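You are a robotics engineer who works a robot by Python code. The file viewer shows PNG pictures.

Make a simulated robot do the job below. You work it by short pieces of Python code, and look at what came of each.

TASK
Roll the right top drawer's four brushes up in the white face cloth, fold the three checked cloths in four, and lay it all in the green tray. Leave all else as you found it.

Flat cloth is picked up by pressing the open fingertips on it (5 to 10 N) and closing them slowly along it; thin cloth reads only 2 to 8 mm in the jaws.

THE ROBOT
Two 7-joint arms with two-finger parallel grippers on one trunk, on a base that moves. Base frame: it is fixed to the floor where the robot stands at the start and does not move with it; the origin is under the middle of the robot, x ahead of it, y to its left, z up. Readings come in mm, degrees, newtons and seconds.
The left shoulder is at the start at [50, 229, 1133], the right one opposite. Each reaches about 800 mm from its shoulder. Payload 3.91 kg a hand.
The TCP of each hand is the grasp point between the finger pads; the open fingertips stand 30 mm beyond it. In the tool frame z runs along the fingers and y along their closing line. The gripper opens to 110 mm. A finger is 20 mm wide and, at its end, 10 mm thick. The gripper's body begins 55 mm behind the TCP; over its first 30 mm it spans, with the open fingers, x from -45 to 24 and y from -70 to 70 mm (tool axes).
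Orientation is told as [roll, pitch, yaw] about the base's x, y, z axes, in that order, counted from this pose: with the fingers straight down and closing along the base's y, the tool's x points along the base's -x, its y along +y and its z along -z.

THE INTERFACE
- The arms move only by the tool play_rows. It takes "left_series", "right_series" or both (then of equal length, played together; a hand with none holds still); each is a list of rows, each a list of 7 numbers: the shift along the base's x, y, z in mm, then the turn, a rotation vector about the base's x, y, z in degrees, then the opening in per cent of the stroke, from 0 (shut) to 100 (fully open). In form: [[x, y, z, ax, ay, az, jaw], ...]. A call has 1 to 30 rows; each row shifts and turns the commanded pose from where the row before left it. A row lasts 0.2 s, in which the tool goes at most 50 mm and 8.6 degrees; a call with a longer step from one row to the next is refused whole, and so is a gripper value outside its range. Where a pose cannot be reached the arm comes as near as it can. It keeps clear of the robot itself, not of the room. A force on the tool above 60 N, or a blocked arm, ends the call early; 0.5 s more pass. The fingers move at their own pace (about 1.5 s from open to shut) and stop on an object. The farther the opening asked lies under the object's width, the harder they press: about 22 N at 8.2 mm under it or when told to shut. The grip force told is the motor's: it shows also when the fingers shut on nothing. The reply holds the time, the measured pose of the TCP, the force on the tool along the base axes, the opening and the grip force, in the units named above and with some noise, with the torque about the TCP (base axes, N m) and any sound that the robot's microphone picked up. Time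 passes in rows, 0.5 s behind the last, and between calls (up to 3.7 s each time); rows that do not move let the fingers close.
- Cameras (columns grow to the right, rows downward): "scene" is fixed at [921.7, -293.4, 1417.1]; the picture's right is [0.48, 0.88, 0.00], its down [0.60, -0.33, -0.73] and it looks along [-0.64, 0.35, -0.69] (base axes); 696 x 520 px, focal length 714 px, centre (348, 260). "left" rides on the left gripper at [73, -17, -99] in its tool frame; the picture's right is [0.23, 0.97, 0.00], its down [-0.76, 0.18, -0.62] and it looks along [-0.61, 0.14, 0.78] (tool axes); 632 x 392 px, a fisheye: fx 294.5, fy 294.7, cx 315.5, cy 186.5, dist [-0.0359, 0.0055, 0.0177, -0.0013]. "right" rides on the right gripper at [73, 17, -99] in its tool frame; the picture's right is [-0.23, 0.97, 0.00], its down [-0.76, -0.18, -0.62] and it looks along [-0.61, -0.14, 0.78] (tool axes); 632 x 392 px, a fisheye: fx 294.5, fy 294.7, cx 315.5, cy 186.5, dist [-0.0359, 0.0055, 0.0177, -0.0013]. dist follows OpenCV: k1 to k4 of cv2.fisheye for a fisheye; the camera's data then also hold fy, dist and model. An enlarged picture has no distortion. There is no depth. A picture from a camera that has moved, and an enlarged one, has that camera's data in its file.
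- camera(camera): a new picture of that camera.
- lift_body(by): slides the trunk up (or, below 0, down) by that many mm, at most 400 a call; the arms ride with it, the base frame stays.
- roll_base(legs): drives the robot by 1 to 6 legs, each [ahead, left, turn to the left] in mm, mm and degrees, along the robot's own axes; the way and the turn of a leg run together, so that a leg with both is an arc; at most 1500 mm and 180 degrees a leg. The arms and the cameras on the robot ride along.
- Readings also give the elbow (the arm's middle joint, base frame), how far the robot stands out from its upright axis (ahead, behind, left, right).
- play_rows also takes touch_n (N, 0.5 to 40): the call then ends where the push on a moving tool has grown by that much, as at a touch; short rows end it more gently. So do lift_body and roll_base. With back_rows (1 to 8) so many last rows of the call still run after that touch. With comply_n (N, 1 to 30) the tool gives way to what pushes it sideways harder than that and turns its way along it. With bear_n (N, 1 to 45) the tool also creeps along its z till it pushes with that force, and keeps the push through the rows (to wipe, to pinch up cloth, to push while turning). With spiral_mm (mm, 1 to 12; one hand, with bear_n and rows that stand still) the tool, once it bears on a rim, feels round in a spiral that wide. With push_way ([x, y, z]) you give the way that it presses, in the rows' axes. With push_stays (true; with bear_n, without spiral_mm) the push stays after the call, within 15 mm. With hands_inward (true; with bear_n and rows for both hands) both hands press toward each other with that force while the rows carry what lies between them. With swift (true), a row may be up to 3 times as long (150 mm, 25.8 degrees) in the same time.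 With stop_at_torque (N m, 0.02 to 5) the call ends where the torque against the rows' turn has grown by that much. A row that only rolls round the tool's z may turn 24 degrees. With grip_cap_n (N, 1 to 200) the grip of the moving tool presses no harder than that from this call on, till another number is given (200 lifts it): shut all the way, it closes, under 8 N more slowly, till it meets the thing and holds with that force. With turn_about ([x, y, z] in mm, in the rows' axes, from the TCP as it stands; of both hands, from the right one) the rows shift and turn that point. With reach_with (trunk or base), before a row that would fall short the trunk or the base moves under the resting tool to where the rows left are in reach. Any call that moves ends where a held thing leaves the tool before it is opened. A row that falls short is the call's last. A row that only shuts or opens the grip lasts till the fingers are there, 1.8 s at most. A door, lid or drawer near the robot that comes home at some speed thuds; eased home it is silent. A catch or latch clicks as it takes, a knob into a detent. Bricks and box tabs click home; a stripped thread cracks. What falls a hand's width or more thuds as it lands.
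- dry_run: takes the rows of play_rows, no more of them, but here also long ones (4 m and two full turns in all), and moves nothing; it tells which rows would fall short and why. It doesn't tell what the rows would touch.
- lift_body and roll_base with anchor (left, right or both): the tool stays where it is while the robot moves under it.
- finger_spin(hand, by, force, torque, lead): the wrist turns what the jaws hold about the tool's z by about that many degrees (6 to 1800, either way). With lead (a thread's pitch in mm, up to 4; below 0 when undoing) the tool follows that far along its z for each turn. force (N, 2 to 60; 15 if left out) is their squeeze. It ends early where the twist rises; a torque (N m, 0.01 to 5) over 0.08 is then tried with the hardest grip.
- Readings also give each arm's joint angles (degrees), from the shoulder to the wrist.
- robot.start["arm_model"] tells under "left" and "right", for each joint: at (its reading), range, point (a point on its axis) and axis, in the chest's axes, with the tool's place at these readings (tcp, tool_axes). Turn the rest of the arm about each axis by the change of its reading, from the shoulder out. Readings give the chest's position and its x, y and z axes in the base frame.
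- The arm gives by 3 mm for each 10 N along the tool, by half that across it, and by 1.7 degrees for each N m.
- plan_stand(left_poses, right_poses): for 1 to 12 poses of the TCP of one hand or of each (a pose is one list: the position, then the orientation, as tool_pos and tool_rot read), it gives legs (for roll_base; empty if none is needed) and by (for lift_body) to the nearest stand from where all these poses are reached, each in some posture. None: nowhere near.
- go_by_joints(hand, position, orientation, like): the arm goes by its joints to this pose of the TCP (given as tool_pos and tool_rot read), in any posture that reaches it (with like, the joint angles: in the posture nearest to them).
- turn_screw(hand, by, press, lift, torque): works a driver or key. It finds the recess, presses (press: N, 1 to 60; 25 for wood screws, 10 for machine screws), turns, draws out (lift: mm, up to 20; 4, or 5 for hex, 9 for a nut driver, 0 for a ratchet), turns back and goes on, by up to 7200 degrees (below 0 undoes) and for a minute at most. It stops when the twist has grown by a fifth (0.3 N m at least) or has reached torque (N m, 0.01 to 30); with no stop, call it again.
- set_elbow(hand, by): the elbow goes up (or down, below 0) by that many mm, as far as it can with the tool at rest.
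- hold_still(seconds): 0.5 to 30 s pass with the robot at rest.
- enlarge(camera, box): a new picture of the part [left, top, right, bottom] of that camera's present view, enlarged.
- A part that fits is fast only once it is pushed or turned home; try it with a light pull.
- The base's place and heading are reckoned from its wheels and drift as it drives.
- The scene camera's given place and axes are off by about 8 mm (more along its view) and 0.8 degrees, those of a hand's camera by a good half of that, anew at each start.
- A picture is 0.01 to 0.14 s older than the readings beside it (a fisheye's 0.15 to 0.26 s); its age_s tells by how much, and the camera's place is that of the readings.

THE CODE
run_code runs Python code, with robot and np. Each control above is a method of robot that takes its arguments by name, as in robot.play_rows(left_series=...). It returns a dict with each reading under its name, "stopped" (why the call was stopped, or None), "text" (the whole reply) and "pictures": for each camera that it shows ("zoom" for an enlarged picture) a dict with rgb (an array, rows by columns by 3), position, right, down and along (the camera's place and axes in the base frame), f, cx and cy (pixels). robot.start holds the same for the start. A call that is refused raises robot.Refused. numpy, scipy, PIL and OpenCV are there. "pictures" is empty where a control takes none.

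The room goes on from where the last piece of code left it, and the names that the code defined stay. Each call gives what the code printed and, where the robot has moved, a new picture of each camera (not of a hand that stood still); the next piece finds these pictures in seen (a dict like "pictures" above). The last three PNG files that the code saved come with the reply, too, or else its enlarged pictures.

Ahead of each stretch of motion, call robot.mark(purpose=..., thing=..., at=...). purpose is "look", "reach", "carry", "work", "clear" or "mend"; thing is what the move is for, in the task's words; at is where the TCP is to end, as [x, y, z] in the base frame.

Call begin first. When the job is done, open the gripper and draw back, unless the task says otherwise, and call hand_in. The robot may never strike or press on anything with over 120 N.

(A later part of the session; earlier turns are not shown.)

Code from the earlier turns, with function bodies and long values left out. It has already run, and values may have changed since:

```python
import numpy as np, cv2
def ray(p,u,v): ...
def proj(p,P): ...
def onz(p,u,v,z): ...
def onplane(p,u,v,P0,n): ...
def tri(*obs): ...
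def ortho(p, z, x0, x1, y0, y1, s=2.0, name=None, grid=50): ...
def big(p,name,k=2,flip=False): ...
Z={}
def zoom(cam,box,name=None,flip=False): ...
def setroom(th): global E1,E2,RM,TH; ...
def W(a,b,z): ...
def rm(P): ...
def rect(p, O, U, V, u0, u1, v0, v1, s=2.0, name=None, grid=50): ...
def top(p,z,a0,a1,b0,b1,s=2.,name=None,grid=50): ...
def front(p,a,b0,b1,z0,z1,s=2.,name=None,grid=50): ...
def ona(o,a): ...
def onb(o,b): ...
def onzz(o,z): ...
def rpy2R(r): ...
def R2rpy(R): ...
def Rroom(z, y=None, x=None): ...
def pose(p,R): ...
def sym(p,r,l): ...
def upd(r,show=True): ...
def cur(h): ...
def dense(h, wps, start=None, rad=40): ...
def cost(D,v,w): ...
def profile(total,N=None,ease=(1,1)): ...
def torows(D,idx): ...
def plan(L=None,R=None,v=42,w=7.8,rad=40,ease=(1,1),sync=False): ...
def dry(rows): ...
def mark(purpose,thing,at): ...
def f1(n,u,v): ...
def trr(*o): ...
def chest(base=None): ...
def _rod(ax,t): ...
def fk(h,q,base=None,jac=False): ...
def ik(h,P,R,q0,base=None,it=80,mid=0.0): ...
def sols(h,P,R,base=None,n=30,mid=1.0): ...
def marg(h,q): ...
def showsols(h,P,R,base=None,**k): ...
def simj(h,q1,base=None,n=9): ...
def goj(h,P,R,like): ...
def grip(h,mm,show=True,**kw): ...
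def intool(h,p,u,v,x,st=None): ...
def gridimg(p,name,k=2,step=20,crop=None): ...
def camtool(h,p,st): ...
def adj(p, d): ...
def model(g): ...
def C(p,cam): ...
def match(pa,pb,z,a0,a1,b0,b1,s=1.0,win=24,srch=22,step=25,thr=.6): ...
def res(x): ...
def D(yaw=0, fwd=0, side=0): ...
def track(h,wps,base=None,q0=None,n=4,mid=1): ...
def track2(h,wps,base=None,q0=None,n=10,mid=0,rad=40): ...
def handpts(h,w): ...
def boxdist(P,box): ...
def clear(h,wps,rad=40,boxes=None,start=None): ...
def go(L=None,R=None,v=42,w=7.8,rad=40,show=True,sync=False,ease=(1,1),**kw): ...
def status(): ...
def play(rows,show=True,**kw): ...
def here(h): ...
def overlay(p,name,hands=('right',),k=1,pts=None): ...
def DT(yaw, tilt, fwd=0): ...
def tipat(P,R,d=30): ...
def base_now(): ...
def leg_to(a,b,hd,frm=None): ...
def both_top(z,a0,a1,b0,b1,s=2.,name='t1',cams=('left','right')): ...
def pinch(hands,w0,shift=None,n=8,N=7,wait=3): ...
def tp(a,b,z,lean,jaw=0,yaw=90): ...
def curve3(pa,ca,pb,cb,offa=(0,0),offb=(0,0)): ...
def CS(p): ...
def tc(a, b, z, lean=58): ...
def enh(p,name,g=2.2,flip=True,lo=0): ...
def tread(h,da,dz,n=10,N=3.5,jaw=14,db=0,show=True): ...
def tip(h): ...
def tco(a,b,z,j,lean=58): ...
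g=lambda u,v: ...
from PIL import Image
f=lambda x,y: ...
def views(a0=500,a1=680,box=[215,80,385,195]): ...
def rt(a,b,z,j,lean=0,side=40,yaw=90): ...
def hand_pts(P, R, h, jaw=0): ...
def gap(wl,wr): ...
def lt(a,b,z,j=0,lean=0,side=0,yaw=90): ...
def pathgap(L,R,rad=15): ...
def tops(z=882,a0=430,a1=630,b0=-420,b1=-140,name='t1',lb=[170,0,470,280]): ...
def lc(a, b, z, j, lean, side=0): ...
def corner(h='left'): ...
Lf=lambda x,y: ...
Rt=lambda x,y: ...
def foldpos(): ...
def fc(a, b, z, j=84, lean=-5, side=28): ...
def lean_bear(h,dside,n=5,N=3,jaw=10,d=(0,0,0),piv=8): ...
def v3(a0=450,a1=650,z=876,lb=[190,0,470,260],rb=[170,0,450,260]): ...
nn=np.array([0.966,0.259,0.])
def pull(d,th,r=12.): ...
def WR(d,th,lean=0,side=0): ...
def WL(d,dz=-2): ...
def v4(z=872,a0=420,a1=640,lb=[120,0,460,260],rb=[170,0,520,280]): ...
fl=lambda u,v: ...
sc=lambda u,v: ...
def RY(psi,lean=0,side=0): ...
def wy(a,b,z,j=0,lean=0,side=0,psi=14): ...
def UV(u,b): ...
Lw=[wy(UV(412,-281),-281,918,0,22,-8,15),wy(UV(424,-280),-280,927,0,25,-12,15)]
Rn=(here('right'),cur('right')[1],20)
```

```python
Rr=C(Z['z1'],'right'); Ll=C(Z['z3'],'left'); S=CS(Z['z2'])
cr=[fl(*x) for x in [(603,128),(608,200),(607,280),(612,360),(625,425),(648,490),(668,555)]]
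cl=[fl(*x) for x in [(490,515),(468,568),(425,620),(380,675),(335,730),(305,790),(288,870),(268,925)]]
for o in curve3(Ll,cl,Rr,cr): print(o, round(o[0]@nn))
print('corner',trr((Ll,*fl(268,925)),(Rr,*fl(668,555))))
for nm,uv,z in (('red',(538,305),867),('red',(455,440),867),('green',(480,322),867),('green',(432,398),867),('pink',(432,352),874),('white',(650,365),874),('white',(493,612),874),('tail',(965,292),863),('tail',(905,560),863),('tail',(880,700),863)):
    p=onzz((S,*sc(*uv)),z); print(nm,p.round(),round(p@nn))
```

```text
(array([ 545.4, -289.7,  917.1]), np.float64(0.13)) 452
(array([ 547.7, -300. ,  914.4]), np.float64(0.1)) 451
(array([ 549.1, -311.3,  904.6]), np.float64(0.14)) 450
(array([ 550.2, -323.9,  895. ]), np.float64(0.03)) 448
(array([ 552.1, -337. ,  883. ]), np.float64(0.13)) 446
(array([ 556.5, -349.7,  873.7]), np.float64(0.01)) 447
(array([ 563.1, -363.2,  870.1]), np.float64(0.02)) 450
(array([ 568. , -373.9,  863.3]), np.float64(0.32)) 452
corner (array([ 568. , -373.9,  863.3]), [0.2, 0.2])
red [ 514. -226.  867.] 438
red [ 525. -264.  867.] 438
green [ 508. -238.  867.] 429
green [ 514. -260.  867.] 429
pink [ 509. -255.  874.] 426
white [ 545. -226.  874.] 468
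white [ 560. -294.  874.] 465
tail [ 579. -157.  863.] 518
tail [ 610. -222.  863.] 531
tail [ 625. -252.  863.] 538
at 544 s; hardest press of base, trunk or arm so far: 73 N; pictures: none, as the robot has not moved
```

```python
Lw=[wy(UV(424,-288),-288,948,0,28,-22,15),wy(UV(440,-296),-296,953,0,28,-28,15),wy(UV(462,-296),-296,948,0,25,-28,15)]
Rn=(here('right'),cur('right')[1],20); print([gap(w,Rn) for w in Lw])
Q,E=track2('left',Lw); print(Q[::10].round(),np.abs(E).max())
mark('work','face cloth inner edge',Lw[-1][0])
r=go(L=Lw,v=8,rad=8)
print(tip('left'))
enh(zoom('right',[260,0,480,220],'z1'),'z1',1.2,True)
enh(zoom('left',[150,0,440,250],'z3'),'z3',1.1,True)
enh(zoom('scene',[270,290,500,462],'z2'),'z2',1.2,False)
```

```text
[93.6, 86.9, 73.4]
[[ 111.    2. -125.  107. -111.   55.   42.]
 [ 111.    6. -124.  113. -124.   54.   54.]
 [ 109.    9. -124.  112. -131.   50.   57.]
 [ 109.   10. -125.  106. -125.   44.   49.]] 0.07734389542808899
t=546.3
 left: [ 541.9 -287.2  971.8] z[ 0.52 -0.3  -0.8 ] y[-0.83 -0.42 -0.37] F[-1.   0.   0.2] w=8.8 g=9.1 q=[108, 10, -124, 106, -125, 44, 49] elb=[ 411.   20. 1289.]
 right: [ 613.2 -388.8  950.8] z[-0.11  0.46 -0.88] y[-0.98 -0.22  0.  ] F[ 0.1 -0.   0.2] w=18.4 g=0.1 q=[87, 33, -102, 69, 121, -68, -76] elb=[ 385. -631. 1186.]
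 chest [  65. -248. 1204.] hd 0.1
[ 557.4 -296.1  947.7]
at 547 s; hardest press of base, trunk or arm so far: 73 N; pictures: scene, left, z1.png, z3.png, z2.png
```

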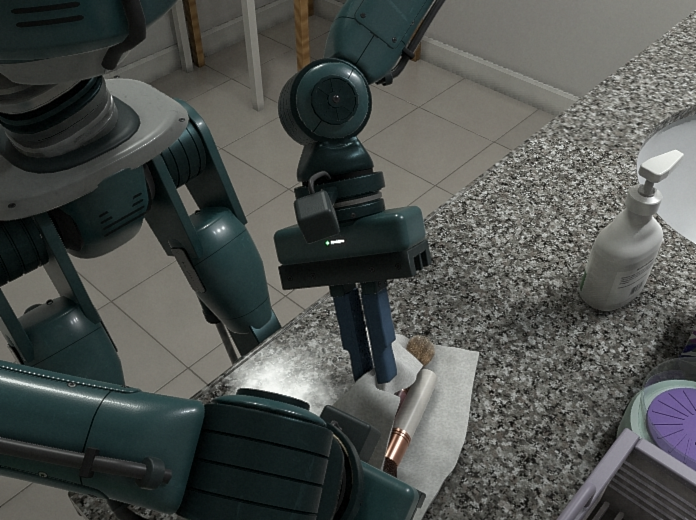

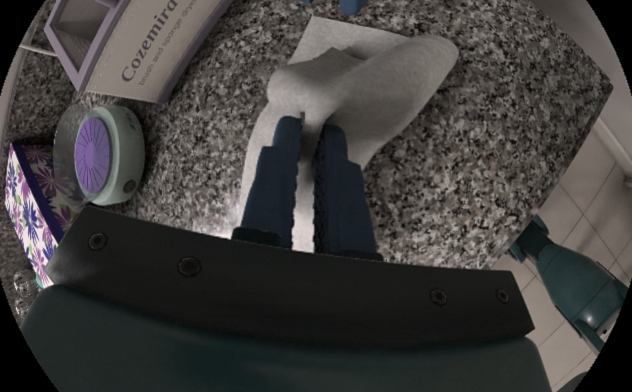

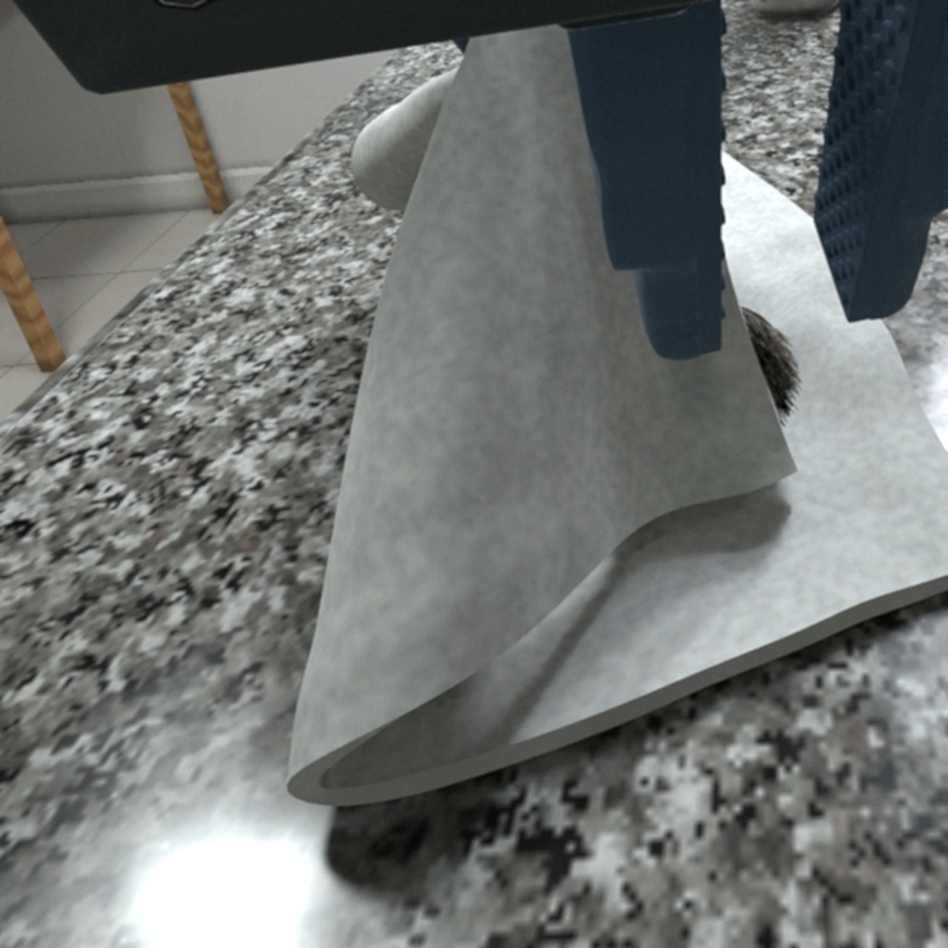

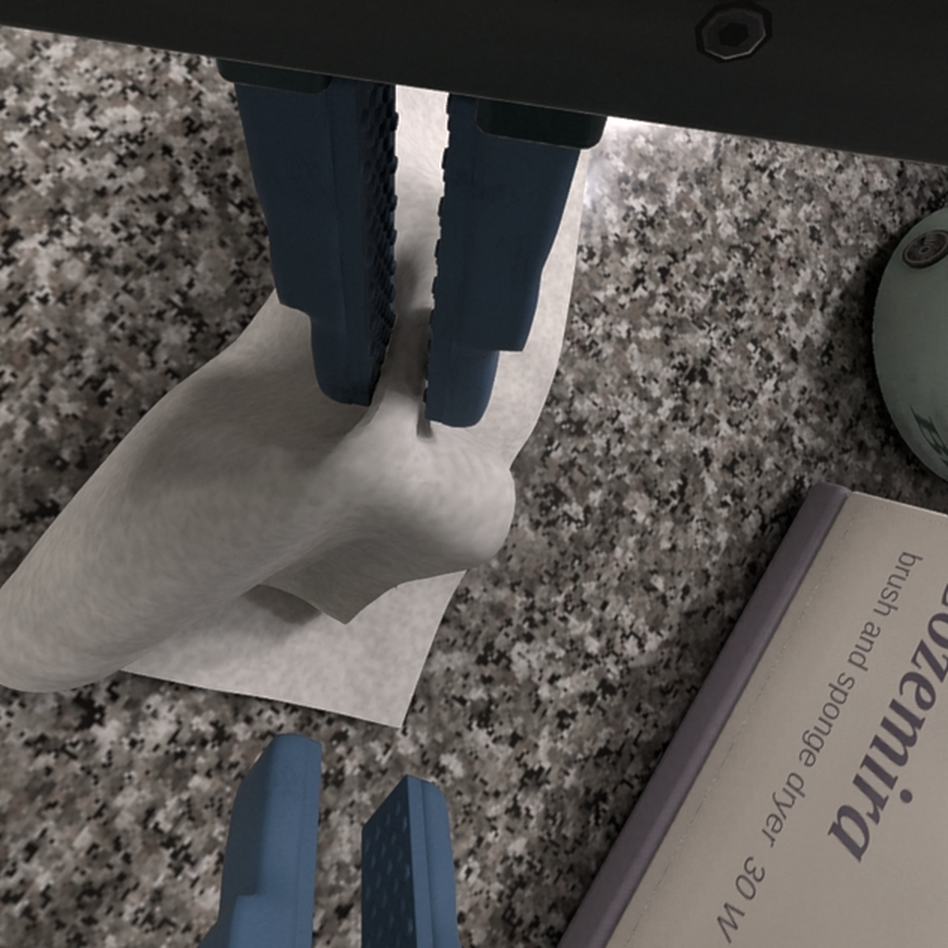

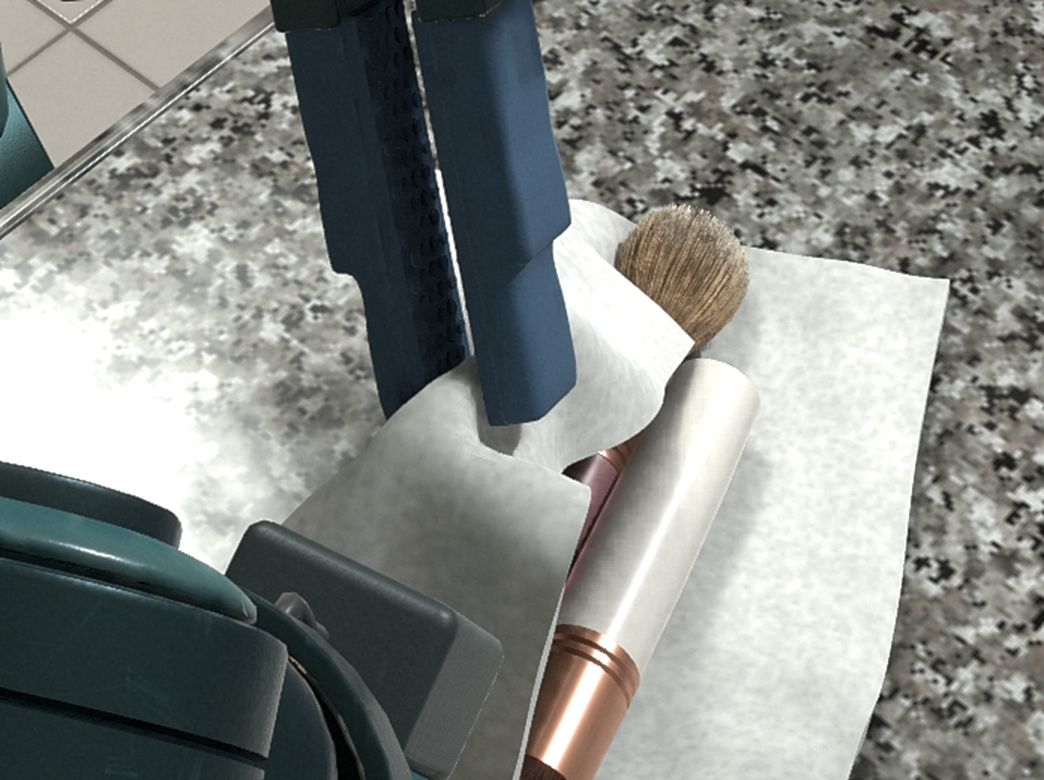

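```python
Rr=C(Z['z1'],'right'); Ll=C(Z['z3'],'left'); S=CS(Z['z2'])
c=trr((Ll,*fl(345,624)),(Rr,*fl(795,470))); print('right corner',c,round(c[0]@nn))
vv=np.array([-0.259,0.966,0])
for nm,uv,z in (('pink head',(685,270),880),('pink tip',(700,208),880),('pink h',(597,480),876),('white',(722,392),874),('white',(597,650),874),('tail corner',(949,281),863),('side',(750,248),863),('tail',(905,560),863),('tail',(880,700),863)):
    p=onzz((S,*sc(*uv)),z); print(nm,p.round(),round(p@nn),round(p@vv))
for z in (885,895,905,915): p=onzz((S,*sc(695,345)),z); print('left corner',p.round(),round(p@nn),round(p@vv))
p=onzz((Rr,*fl(798,375)),880); print('head front',p.round(),round(p@nn),round(p@vv))
p=onzz((Ll,*fl(402,727)),863); print('tail right corner',p.round(),round(p@nn),round(p@vv))
print('pinch',round(tip('left')@nn),round(tip('left')@vv))
```

```text
right corner (array([ 610.3, -355. ,  866.8]), [0.3, 0.3]) 498
pink head [ 538. -205.  880.] 466 -338
pink tip [ 529. -190.  880.] 462 -320
pink h [ 556. -257.  876.] 471 -393
white [ 561. -222.  874.] 484 -359
white [ 581. -287.  874.] 487 -428
tail corner [ 574. -157.  863.] 514 -300
side [ 537. -179.  863.] 472 -312
tail [ 610. -222.  863.] 531 -373
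tail [ 625. -252.  863.] 538 -406
left corner [ 554. -223.  885.] 477 -359
left corner [ 558. -230.  895.] 479 -366
left corner [ 562. -236.  905.] 482 -374
left corner [ 566. -243.  915.] 484 -381
head front [ 613. -342.  880.] 503 -489
tail right corner [ 645. -369.  863.] 528 -524
pinch 462 -430
at 547 s; hardest press of base, trunk or arm so far: 73 N; pictures: none, as the robot has not moved
```

```python
def uv(u,v,z,j=0,lean=0,side=0,psi=15):
    p=nn*u+vv*v; return wy(p[0],p[1],z,j,lean,side,psi)
Lw=[uv(466,-405,950,0,28,0),uv(468,-392,945,0,32,10),uv(466,-397,925,0,42,4),uv(460,-400,908,0,50,0)]
Rn=(here('right'),cur('right')[1],20); print([gap(w,Rn) for w in Lw], [gap(Lw[-1],uv(516,-420,z,20,0,0,14)) for z in (864,900)])
Q,E=track2('left',Lw); print(Q[::10].round(),np.abs(E).max())
```

```text
[33.0, 18.1, 25.0, 44.4] [17.1, 25.1]
[[ 108.   10. -124.  106. -125.   44.   49.]
 [ 113.   -4. -127.   94.  -96.   61.   25.]
 [ 113.  -10. -129.   91.  -94.   68.   22.]
 [ 113.  -14. -134.   97. -108.   66.   41.]
 [ 110.  -19. -138.   99. -118.   70.   55.]] 0.13453069403218545
at 547 s; hardest press of base, trunk or arm so far: 73 N; pictures: none, as the robot has not moved
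```

```python
Lw=[uv(466,-405,950,0,28,-3),uv(468,-392,945,0,33,5),uv(466,-397,925,0,43,3),uv(459,-400,908,0,53,0)]
print([gap(w,Rn) for w in Lw], [gap(Lw[-1],uv(516,-420,z,20,0,0,14)) for z in (864,900)])
mark('work','face cloth inner edge',Lw[-1][0])
r=go(L=Lw,v=9,rad=8)
print(tip('left'))
enh(zoom('right',[240,0,480,230],'z1'),'z1',1.2,True)
enh(zoom('left',[120,0,440,280],'z3'),'z3',1.1,True)
enh(zoom('scene',[270,290,500,462],'z2'),'z2',1.2,False)
```

```text
[40.3, 30.2, 27.9, 50.7] [19.4, 26.4]
t=549.5
 left: [ 524.6 -272.9  925.7] z[ 0.77  0.2  -0.6 ] y[-0.58 -0.16 -0.8 ] F[-1.   0.2  0.7] w=8.5 g=8.3 q=[100, -11, -130, 99, -129, 83, 50] elb=[ 413.  -93. 1244.]
 right: [ 613.2 -388.8  950.5] z[-0.11  0.46 -0.88] y[-0.98 -0.22  0.  ] F[ 0.1 -0.   0.2] w=18.4 g=0.1 q=[87, 33, -102, 69, 121, -68, -76] elb=[ 385. -631. 1186.]
 chest [  65. -248. 1203.] hd 0.1
[ 547.8 -266.8  907.6]
at 552 s; hardest press of base, trunk or arm so far: 73 N; pictures: scene, left, z1.png, z3.png, z2.png
```

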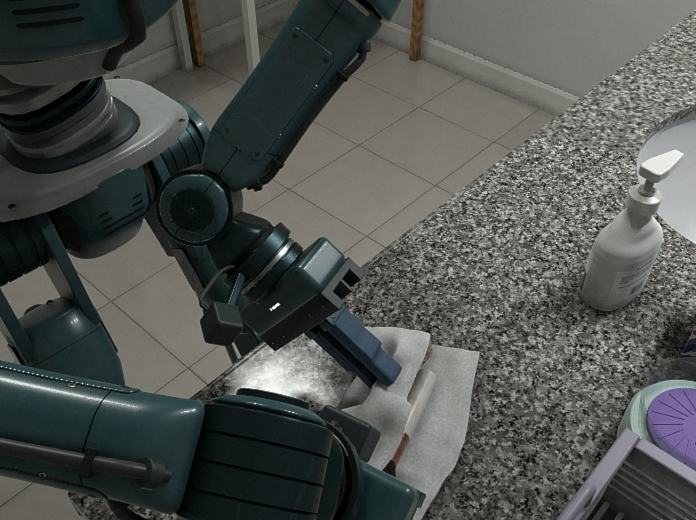

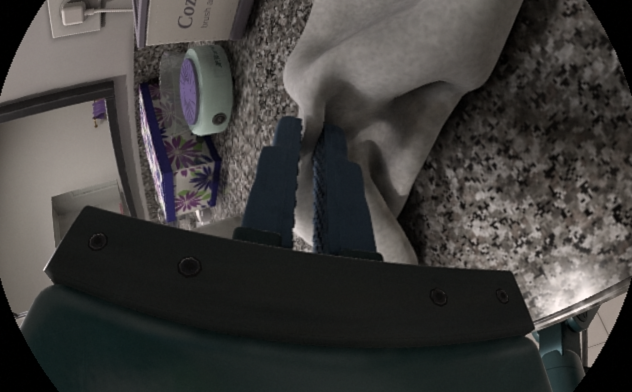

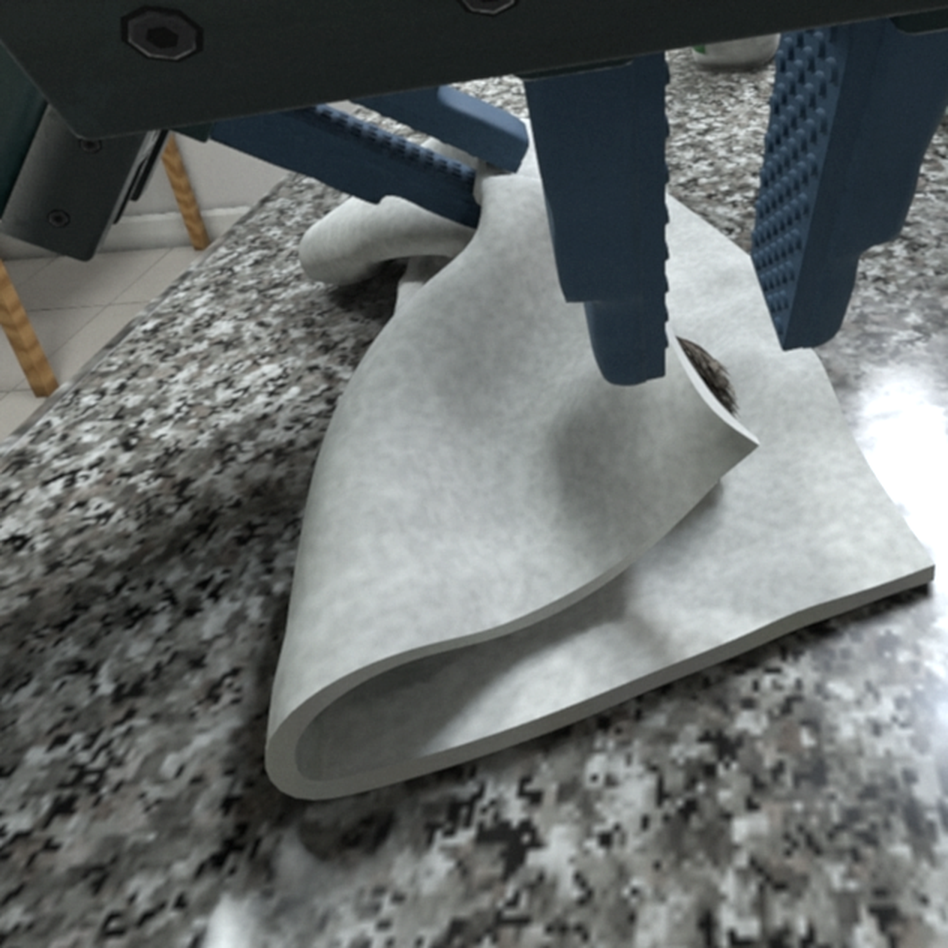

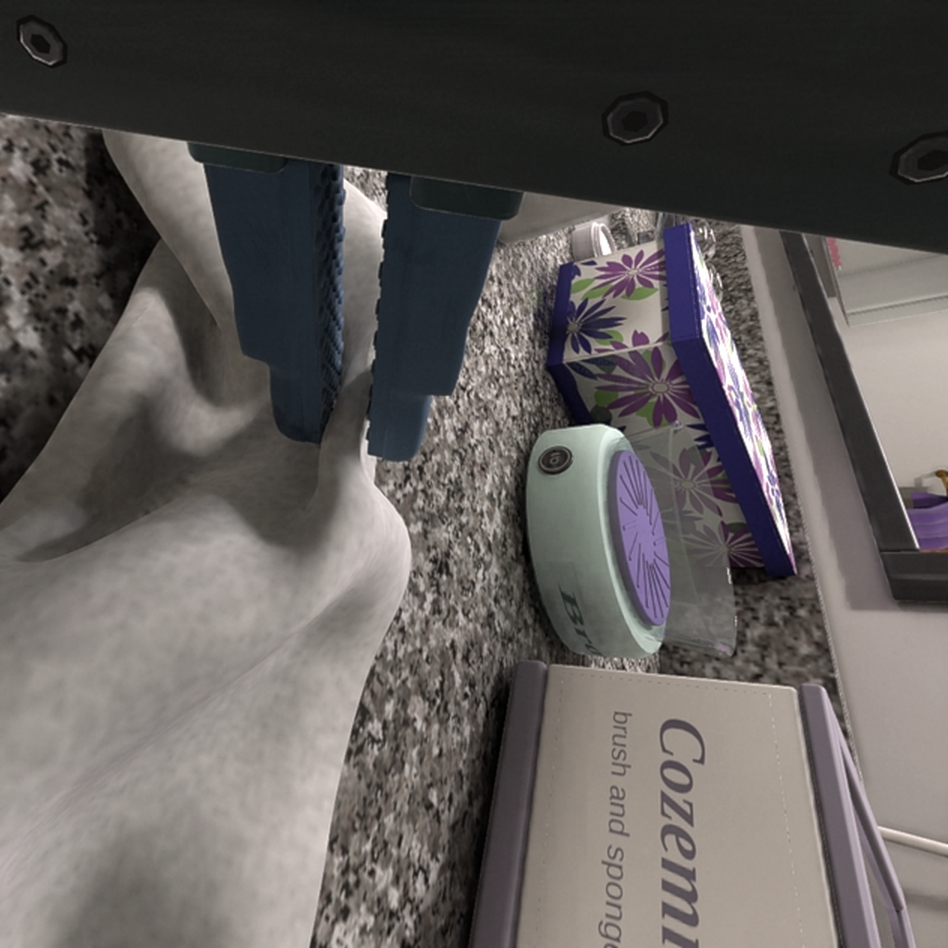

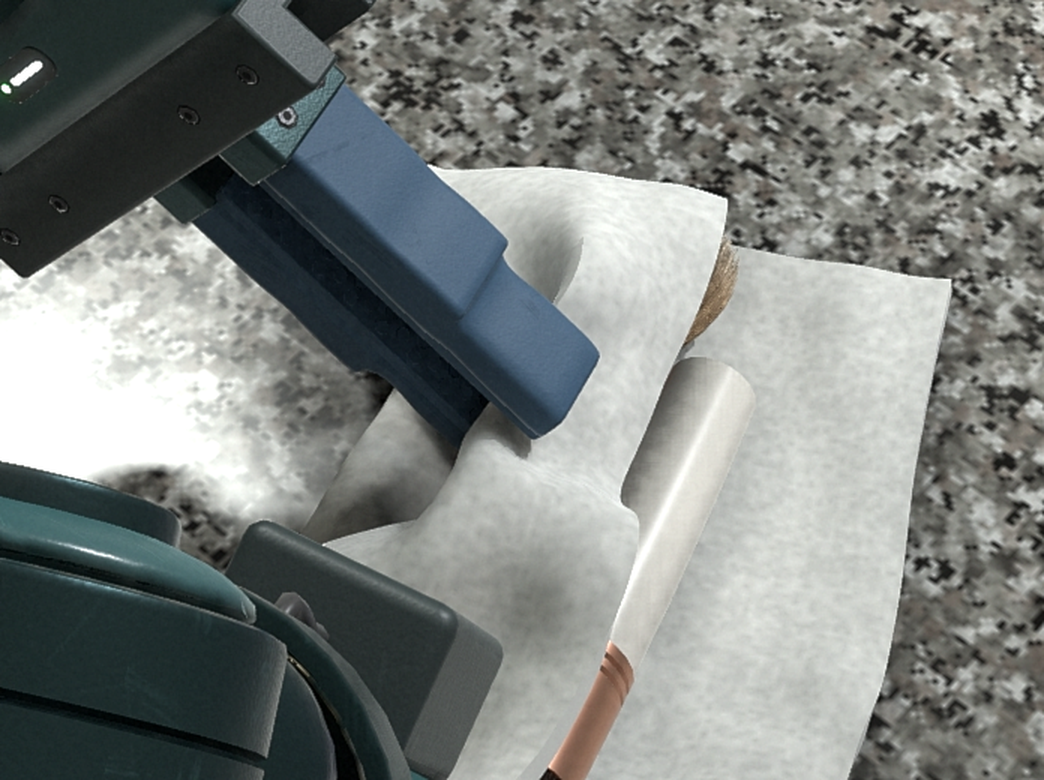

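```python
Ln=(here('left'),cur('left')[1],8)
Rw=[uv(520,-455,922,18,0,12,14),uv(518,-420,900,18,0,0,14)]
print([gap(Ln,w) for w in Rw])
mark('reach','face cloth tail',Rw[-1][0])
r=go(R=Rw,v=22,rad=15)
def topuv(p,z,u0,u1,v0,v1,s=3.):
    us=np.linspace(u1,u0,int((u1-u0)*s)); vs=np.linspace(v1,v0,int((v1-v0)*s))
    return rect(p,(0,0,z),tuple(vv),tuple(nn),v0,v1,u0,u1,s,None,20)
pr=C(zoom('right',[190,0,470,240]),'right')
Image.fromarray(np.vstack([topuv(pr,863,440,570,-520,-340,4.),topuv(pr,875,440,570,-520,-340,4.)])).save('t1.png')
enh(zoom('right',[190,0,470,240],'z1'),'z1',1.2,True)
```

```text
[38.8, 25.2]
t=554.0
 left: [ 524.7 -273.1  926.1] z[ 0.77  0.2  -0.6 ] y[-0.58 -0.16 -0.8 ] F[-1.   0.1  0.7] w=8.5 g=8.3 q=[100, -11, -131, 99, -130, 83, 50] elb=[ 413.  -94. 1245.]
 right: [ 609.3 -272.3  930.2] z[-0.  0. -1.] y[-0.97 -0.24  0.  ] F[ 0.  -0.2  0.1] w=18.4 g=0.2 q=[93, 6, -114, 63, 104, -71, -50] elb=[ 425. -491. 1214.]
 chest [  65. -248. 1205.] hd 0.1
at 555 s; hardest press of base, trunk or arm so far: 73 N; pictures: scene, right, t1.png, z1.png
```

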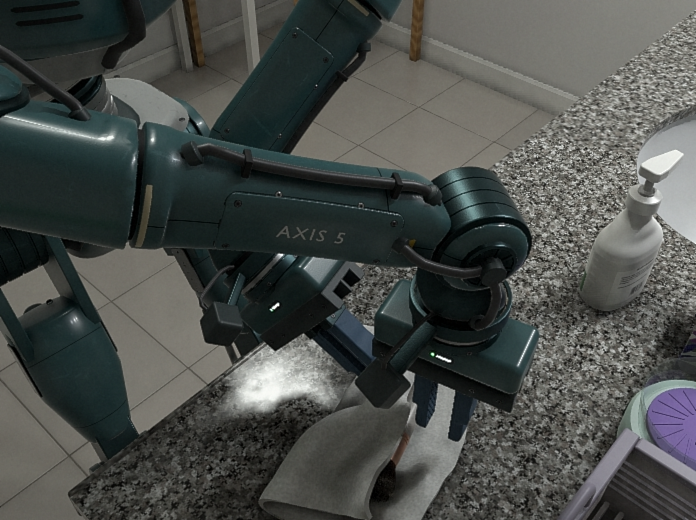

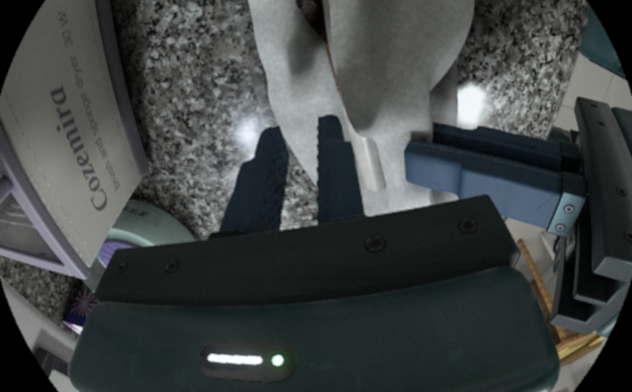

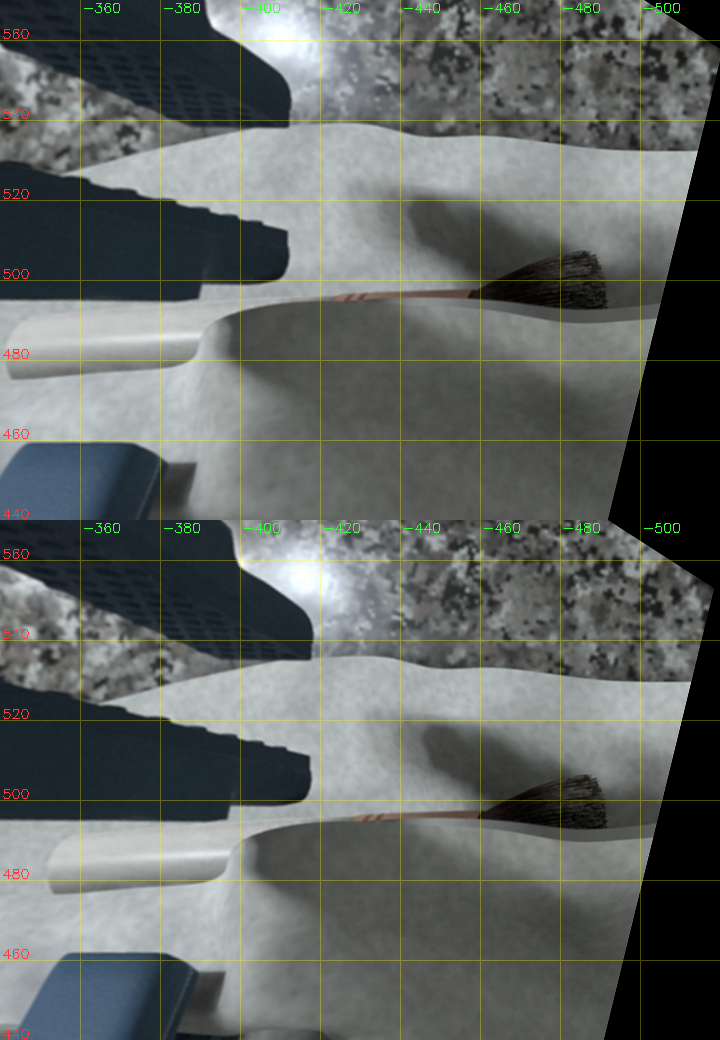

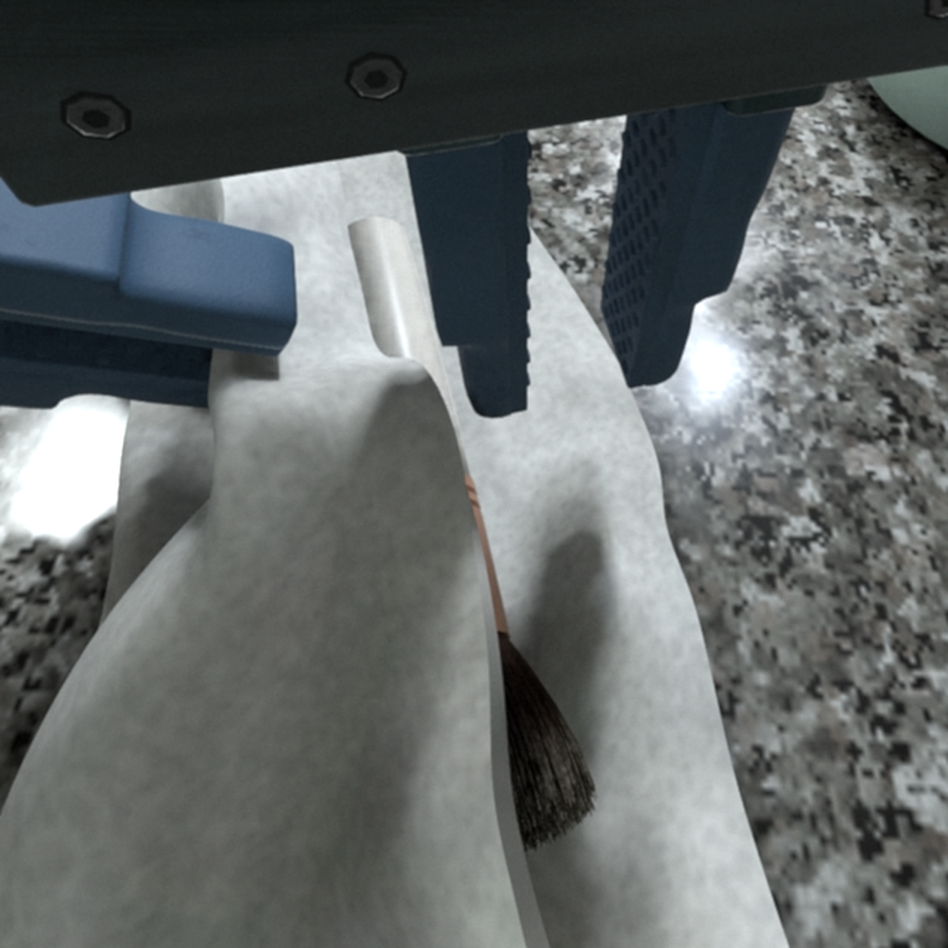

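```python
mark('reach','face cloth tail',uv(517.5,-415,864.5,18,0,0,15)[0])
r=go(R=[uv(519,-416,882,18,0,0,15),uv(517.5,-415,864.5,18,0,0,15)],v=14,rad=5,show=False)
r=pinch(['right'],18,shift=tuple(-6*nn),n=7,N=7)
t=tip('right'); print(t,t@nn,t@vv)
enh(zoom('right',[190,0,470,240],'z1'),'z1',1.2,True)
```

```text
t=559.9
 left: [ 524.  -273.2  926.4] z[ 0.77  0.2  -0.6 ] y[-0.58 -0.16 -0.8 ] F[-1.   0.1  0.7] w=8.5 g=8.2 q=[100, -11, -130, 99, -130, 83, 50] elb=[ 413.  -94. 1245.]
 right: [ 602.8 -266.8  893. ] z[ 0.01 -0.   -1.  ] y[-0.97 -0.26 -0.01] F[1.4 0.8 7.6] w=2.9 g=21.7 q=[89, 5, -114, 62, 101, -68, -50] elb=[ 426. -485. 1191.]
 chest [  65. -248. 1205.] hd 0.1
[ 603.  -266.8  863. ] 513.3968 -413.9058
at 560 s; hardest press of base, trunk or arm so far: 73 N; pictures: scene, right, z1.png
```

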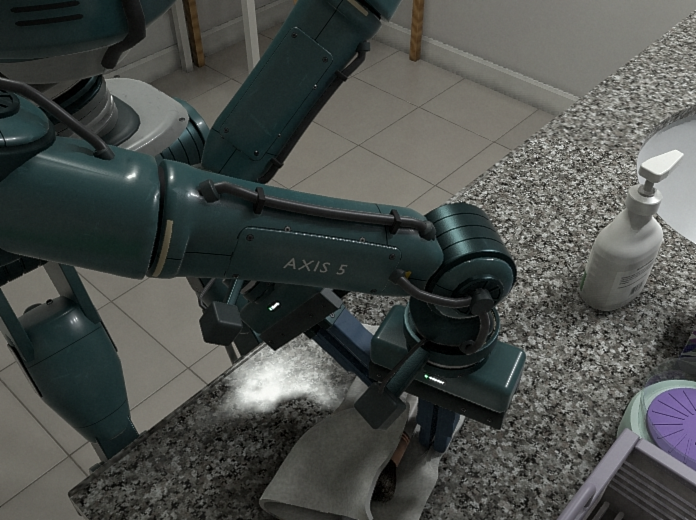

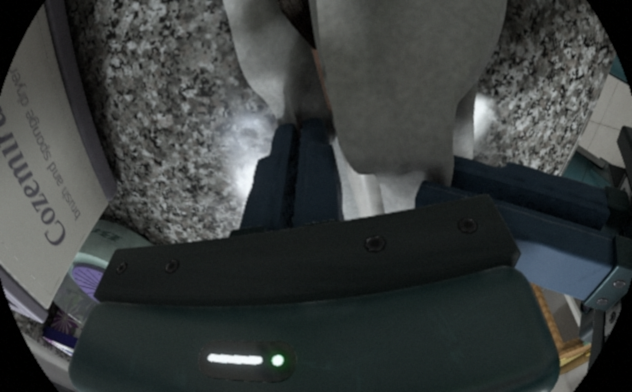

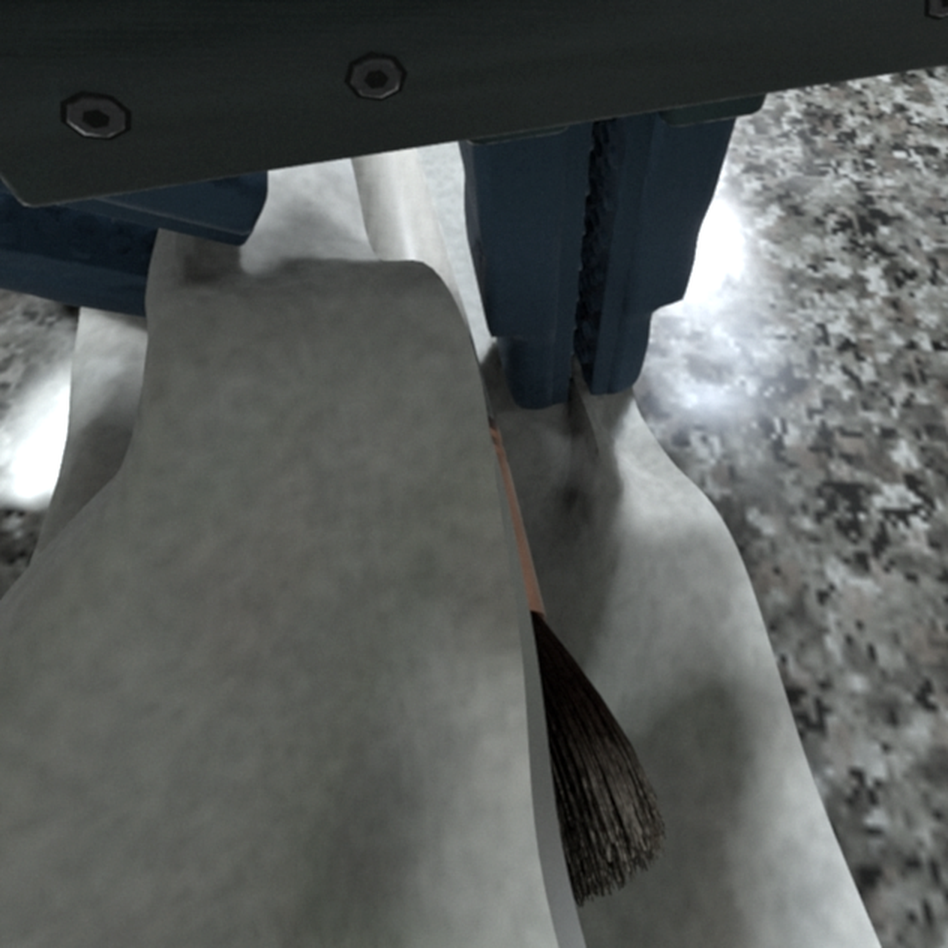

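```python
def WR2(d,th,lean=0,side=0,r=12.):
    th=np.radians(th); l=15.5+d
    ur=486-d+r*np.sin(th)+(l-r*th)*np.cos(th); h=r*(1-np.cos(th))+(l-r*th)*np.sin(th)
    return uv(ur+11.9,-414,862+h,0,lean,side,15)
def WL2(d,z=908,lean=53): return uv(458.5-d,-400,z,0,lean,0,15)
Rw=[WR2(4,28),WR2(14,48),WR2(26,60),WR2(38,68)]; Lw=[WL2(1),WL2(6,909),WL2(15,910),WL2(25,910)]
print([gap(a,b) for a,b in zip(Lw,Rw)],[gap(WL2(dl),WR2(d,t,l)) for dl,d,t,l in((40,52,75,0),(55,65,82,0),(55,65,82,10))])
print([ (round(w[0]@nn),round(w[0][2]-30)) for w in Rw])
Q,E=track2('left',Lw+[WL2(60,900)]); print(Q[::10].round(),np.abs(E).max())
```

```text
[21.7, 30.1, 30.2, 29.2] [29.0, 30.8, 13.5]
[(512, 870), (506, 880), (497, 893), (486, 906)]
[[ 100.  -11. -130.   99. -130.   83.   50.]
 [ 100.  -12. -130.   99. -129.   83.   50.]
 [ 100.  -12. -130.  100. -129.   84.   51.]
 [ 100.  -13. -130.  101. -129.   85.   52.]
 [ 100.  -14. -129.  102. -128.   87.   53.]
 [  98.  -17. -129.  103. -128.   90.   57.]] 0.019540320765883887
at 560 s; hardest press of base, trunk or arm so far: 73 N; pictures: none, as the robot has not moved
```

```python
mark('work','face cloth tail',Rw[-1][0])
r=go(L=Lw,R=Rw,v=7,rad=5,sync=True)
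def v5(z=875,rb=[190,0,500,240],lb=[120,0,440,280],sb=[240,280,500,475]):
    pr=C(zoom('right',rb),'right'); ps=CS(zoom('scene',[200,280,500,520]))
    Image.fromarray(np.vstack([topuv(pr,z,350,550,-540,-290,3.),topuv(ps,z,350,550,-540,-290,3.)])).save('t1.png')
    enh(zoom('right',rb,'z1'),'z1',1.2,True); enh(zoom('left',lb,'z3'),'z3',1.1,True)
    for h in('left','right'): t=tip(h); print(h,'u,v,z',round(t@nn,1),round(t@vv,1),t[2])
v5()
```

```text
t=562.2
 left: [ 499.3 -280.5  928.3] z[ 0.77  0.21 -0.6 ] y[-0.58 -0.15 -0.8 ] F[-1.   0.2  0.5] w=8.5 g=8.0 q=[95, -9, -125, 102, -133, 91, 48] elb=[ 418.  -84. 1218.]
 right: [ 574.9 -275.2  931.9] z[-0.01 -0.   -1.  ] y[-0.97 -0.26  0.01] F[ 0.3 -0.  -0.1] w=2.7 g=21.5 q=[94, 10, -113, 74, 101, -70, -44] elb=[ 424. -514. 1221.]
 chest [  65. -248. 1205.] hd 0.1
left u,v,z 433.6 -400.3 910.2
right u,v,z 483.9 -414.7 901.9
at 562 s; hardest press of base, trunk or arm so far: 73 N; pictures: scene, right, left, t1.png, z1.png, z3.png
```

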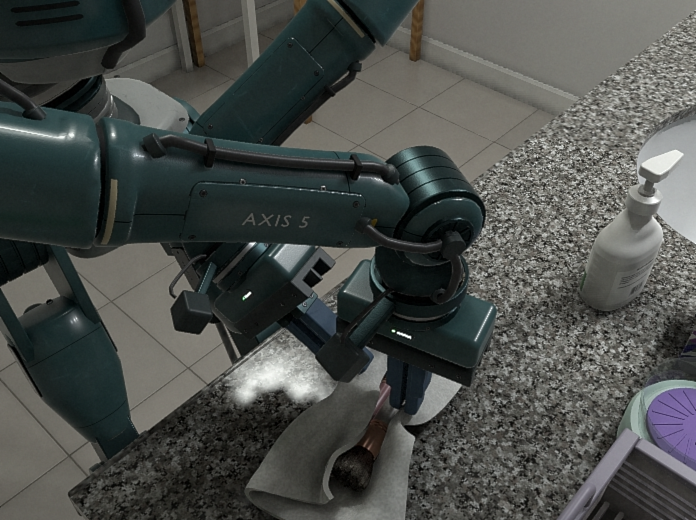

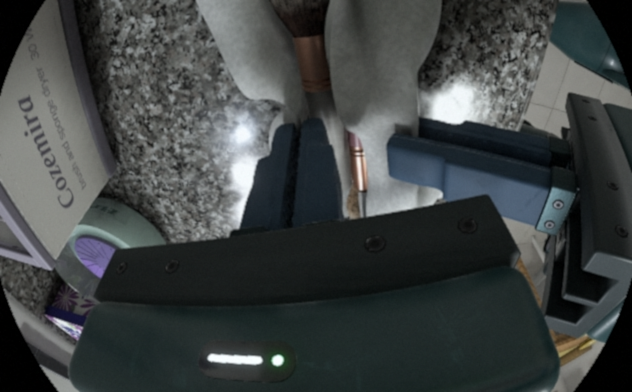

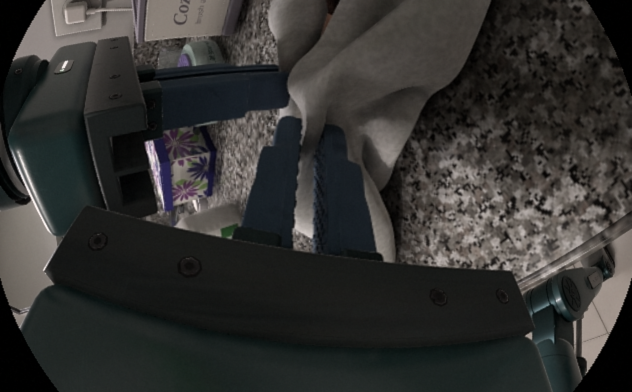

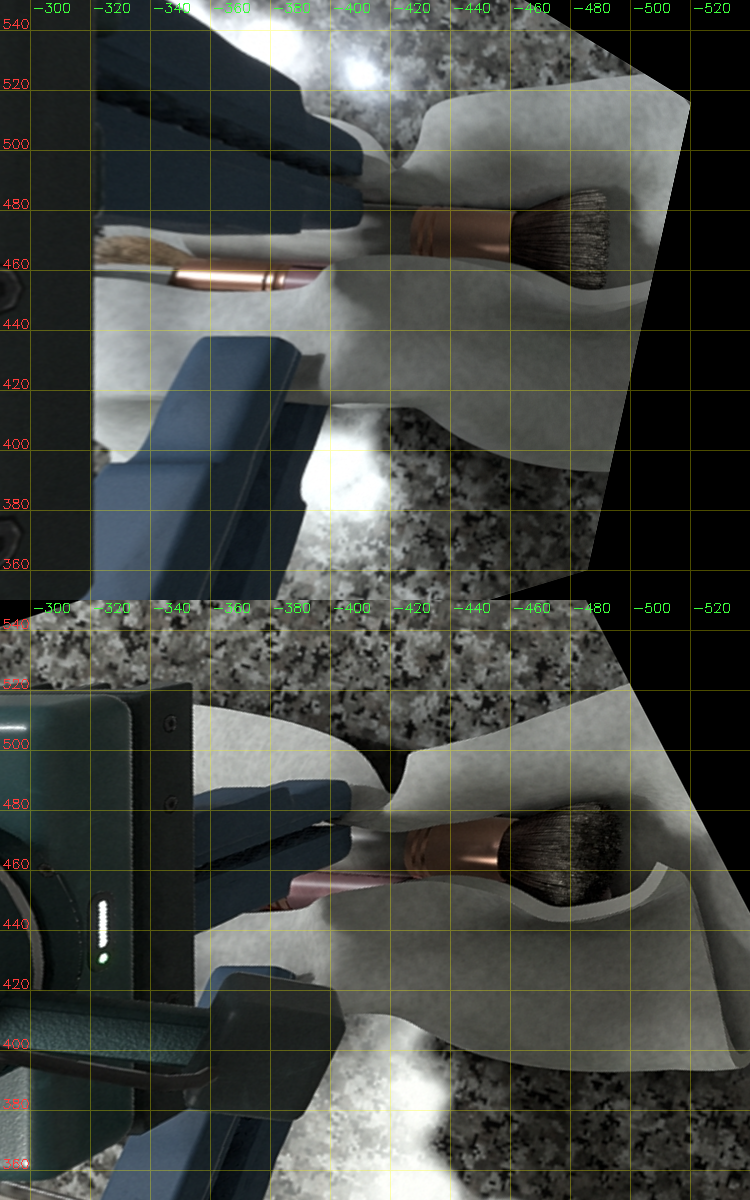

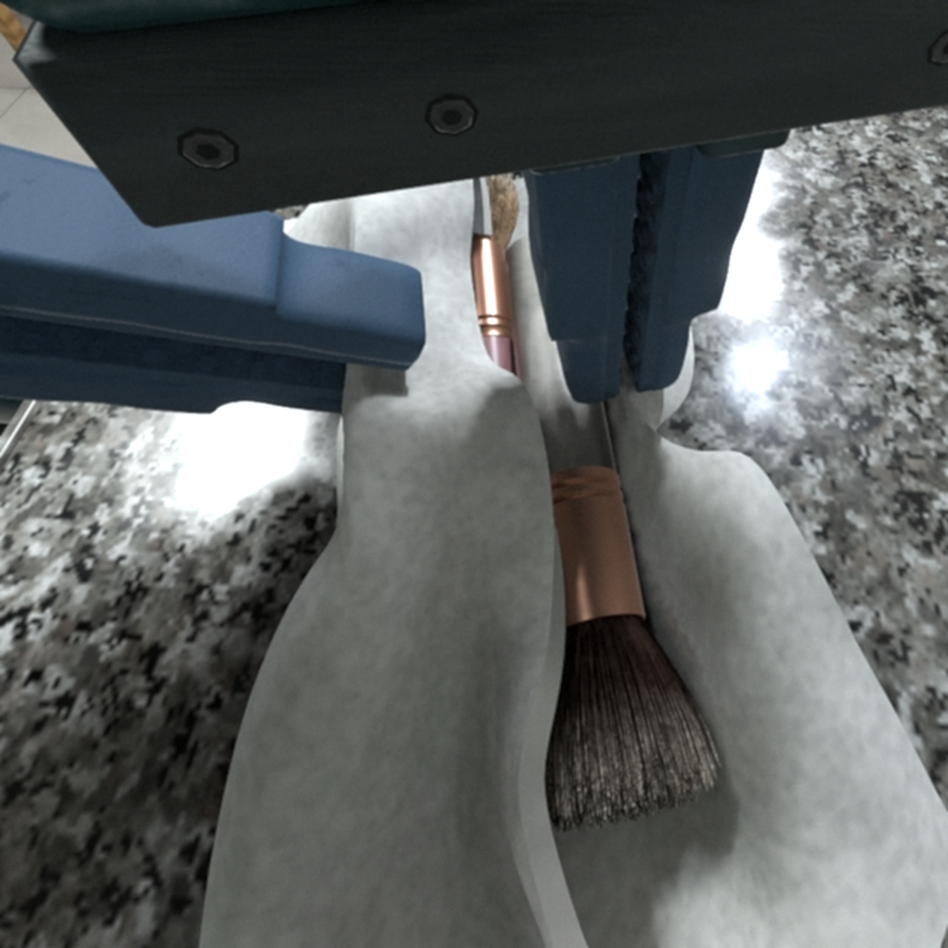

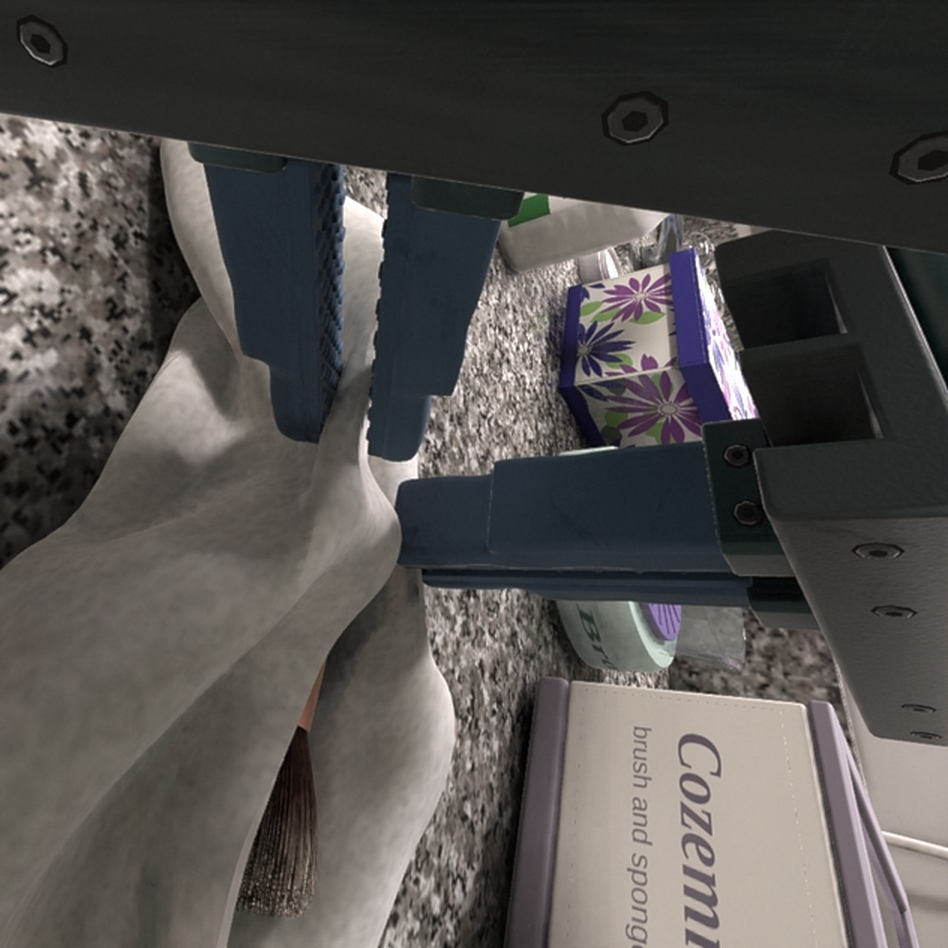

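```python
Rw=[uv(475,-414,912,0,0,0,15),uv(463,-414,923,0,0,0,15)]
Lw=[uv(433,-400,913,0,53,-4,20),uv(428,-401,914,0,55,-8,25)]
print([gap(a,b) for a,b in zip(Lw,Rw)])
Q,E=track2('left',Lw); print(Q[::10].round(),np.abs(E).max())
for rl in (0,-8):
  for rs in (0,8): print(rl,rs,gap(Lw[-1],uv(463,-414,923,0,rl,rs)),gap(uv(402,-400,897,0,55,0,15),uv(437.5,-414,948,0,rl,rs)))
```

```text
[17.7, 12.6]
[[  95.   -9. -125.  102. -133.   91.   48.]
 [  93.   -9. -123.  101. -133.   94.   53.]
 [  92.  -11. -123.   99. -133.   98.   59.]] 0.010029110001024718
0 0 12.6 41.8
0 8 12.5 41.8
-8 0 12.3 43.7
-8 8 12.3 43.9
at 562 s; hardest press of base, trunk or arm so far: 73 N; pictures: none, as the robot has not moved
```

```python
Lw=[uv(432,-400,911,0,53,-4,20),uv(425,-401,911,0,54,-8,25)]
print([gap(a,b) for a,b in zip(Lw,Rw)])
mark('work','face cloth tail',Rw[-1][0])
r=go(L=Lw,R=Rw,v=7,rad=5,sync=True)
v5()
enh(zoom('scene',[240,350,466,519],'z2'),'z2',1.3,False); Image.open('t1.png').save('t1.png')
```

```text
[18.5, 14.8]
t=563.9
 left: [ 491.4 -285.6  927.6] z[ 0.77  0.28 -0.58] y[-0.48 -0.35 -0.8 ] F[-1.1  0.3  0.9] w=8.5 g=8.2 q=[91, -11, -122, 99, -133, 98, 59] elb=[ 416.  -95. 1201.]
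 right: [ 555.4 -280.1  953.3] z[-0. -0. -1.] y[-0.97 -0.26  0.  ] F[ 0.1 -0.1  0. ] w=2.9 g=21.9 q=[98, 14, -112, 82, 101, -71, -39] elb=[ 420. -530. 1238.]
 chest [  65. -248. 1205.] hd 0.1
left u,v,z 425.1 -401.1 910.2
right u,v,z 463.8 -414.5 923.3
at 564 s; hardest press of base, trunk or arm so far: 73 N; pictures: scene, right, left, z3.png, z2.png, t1.png
```

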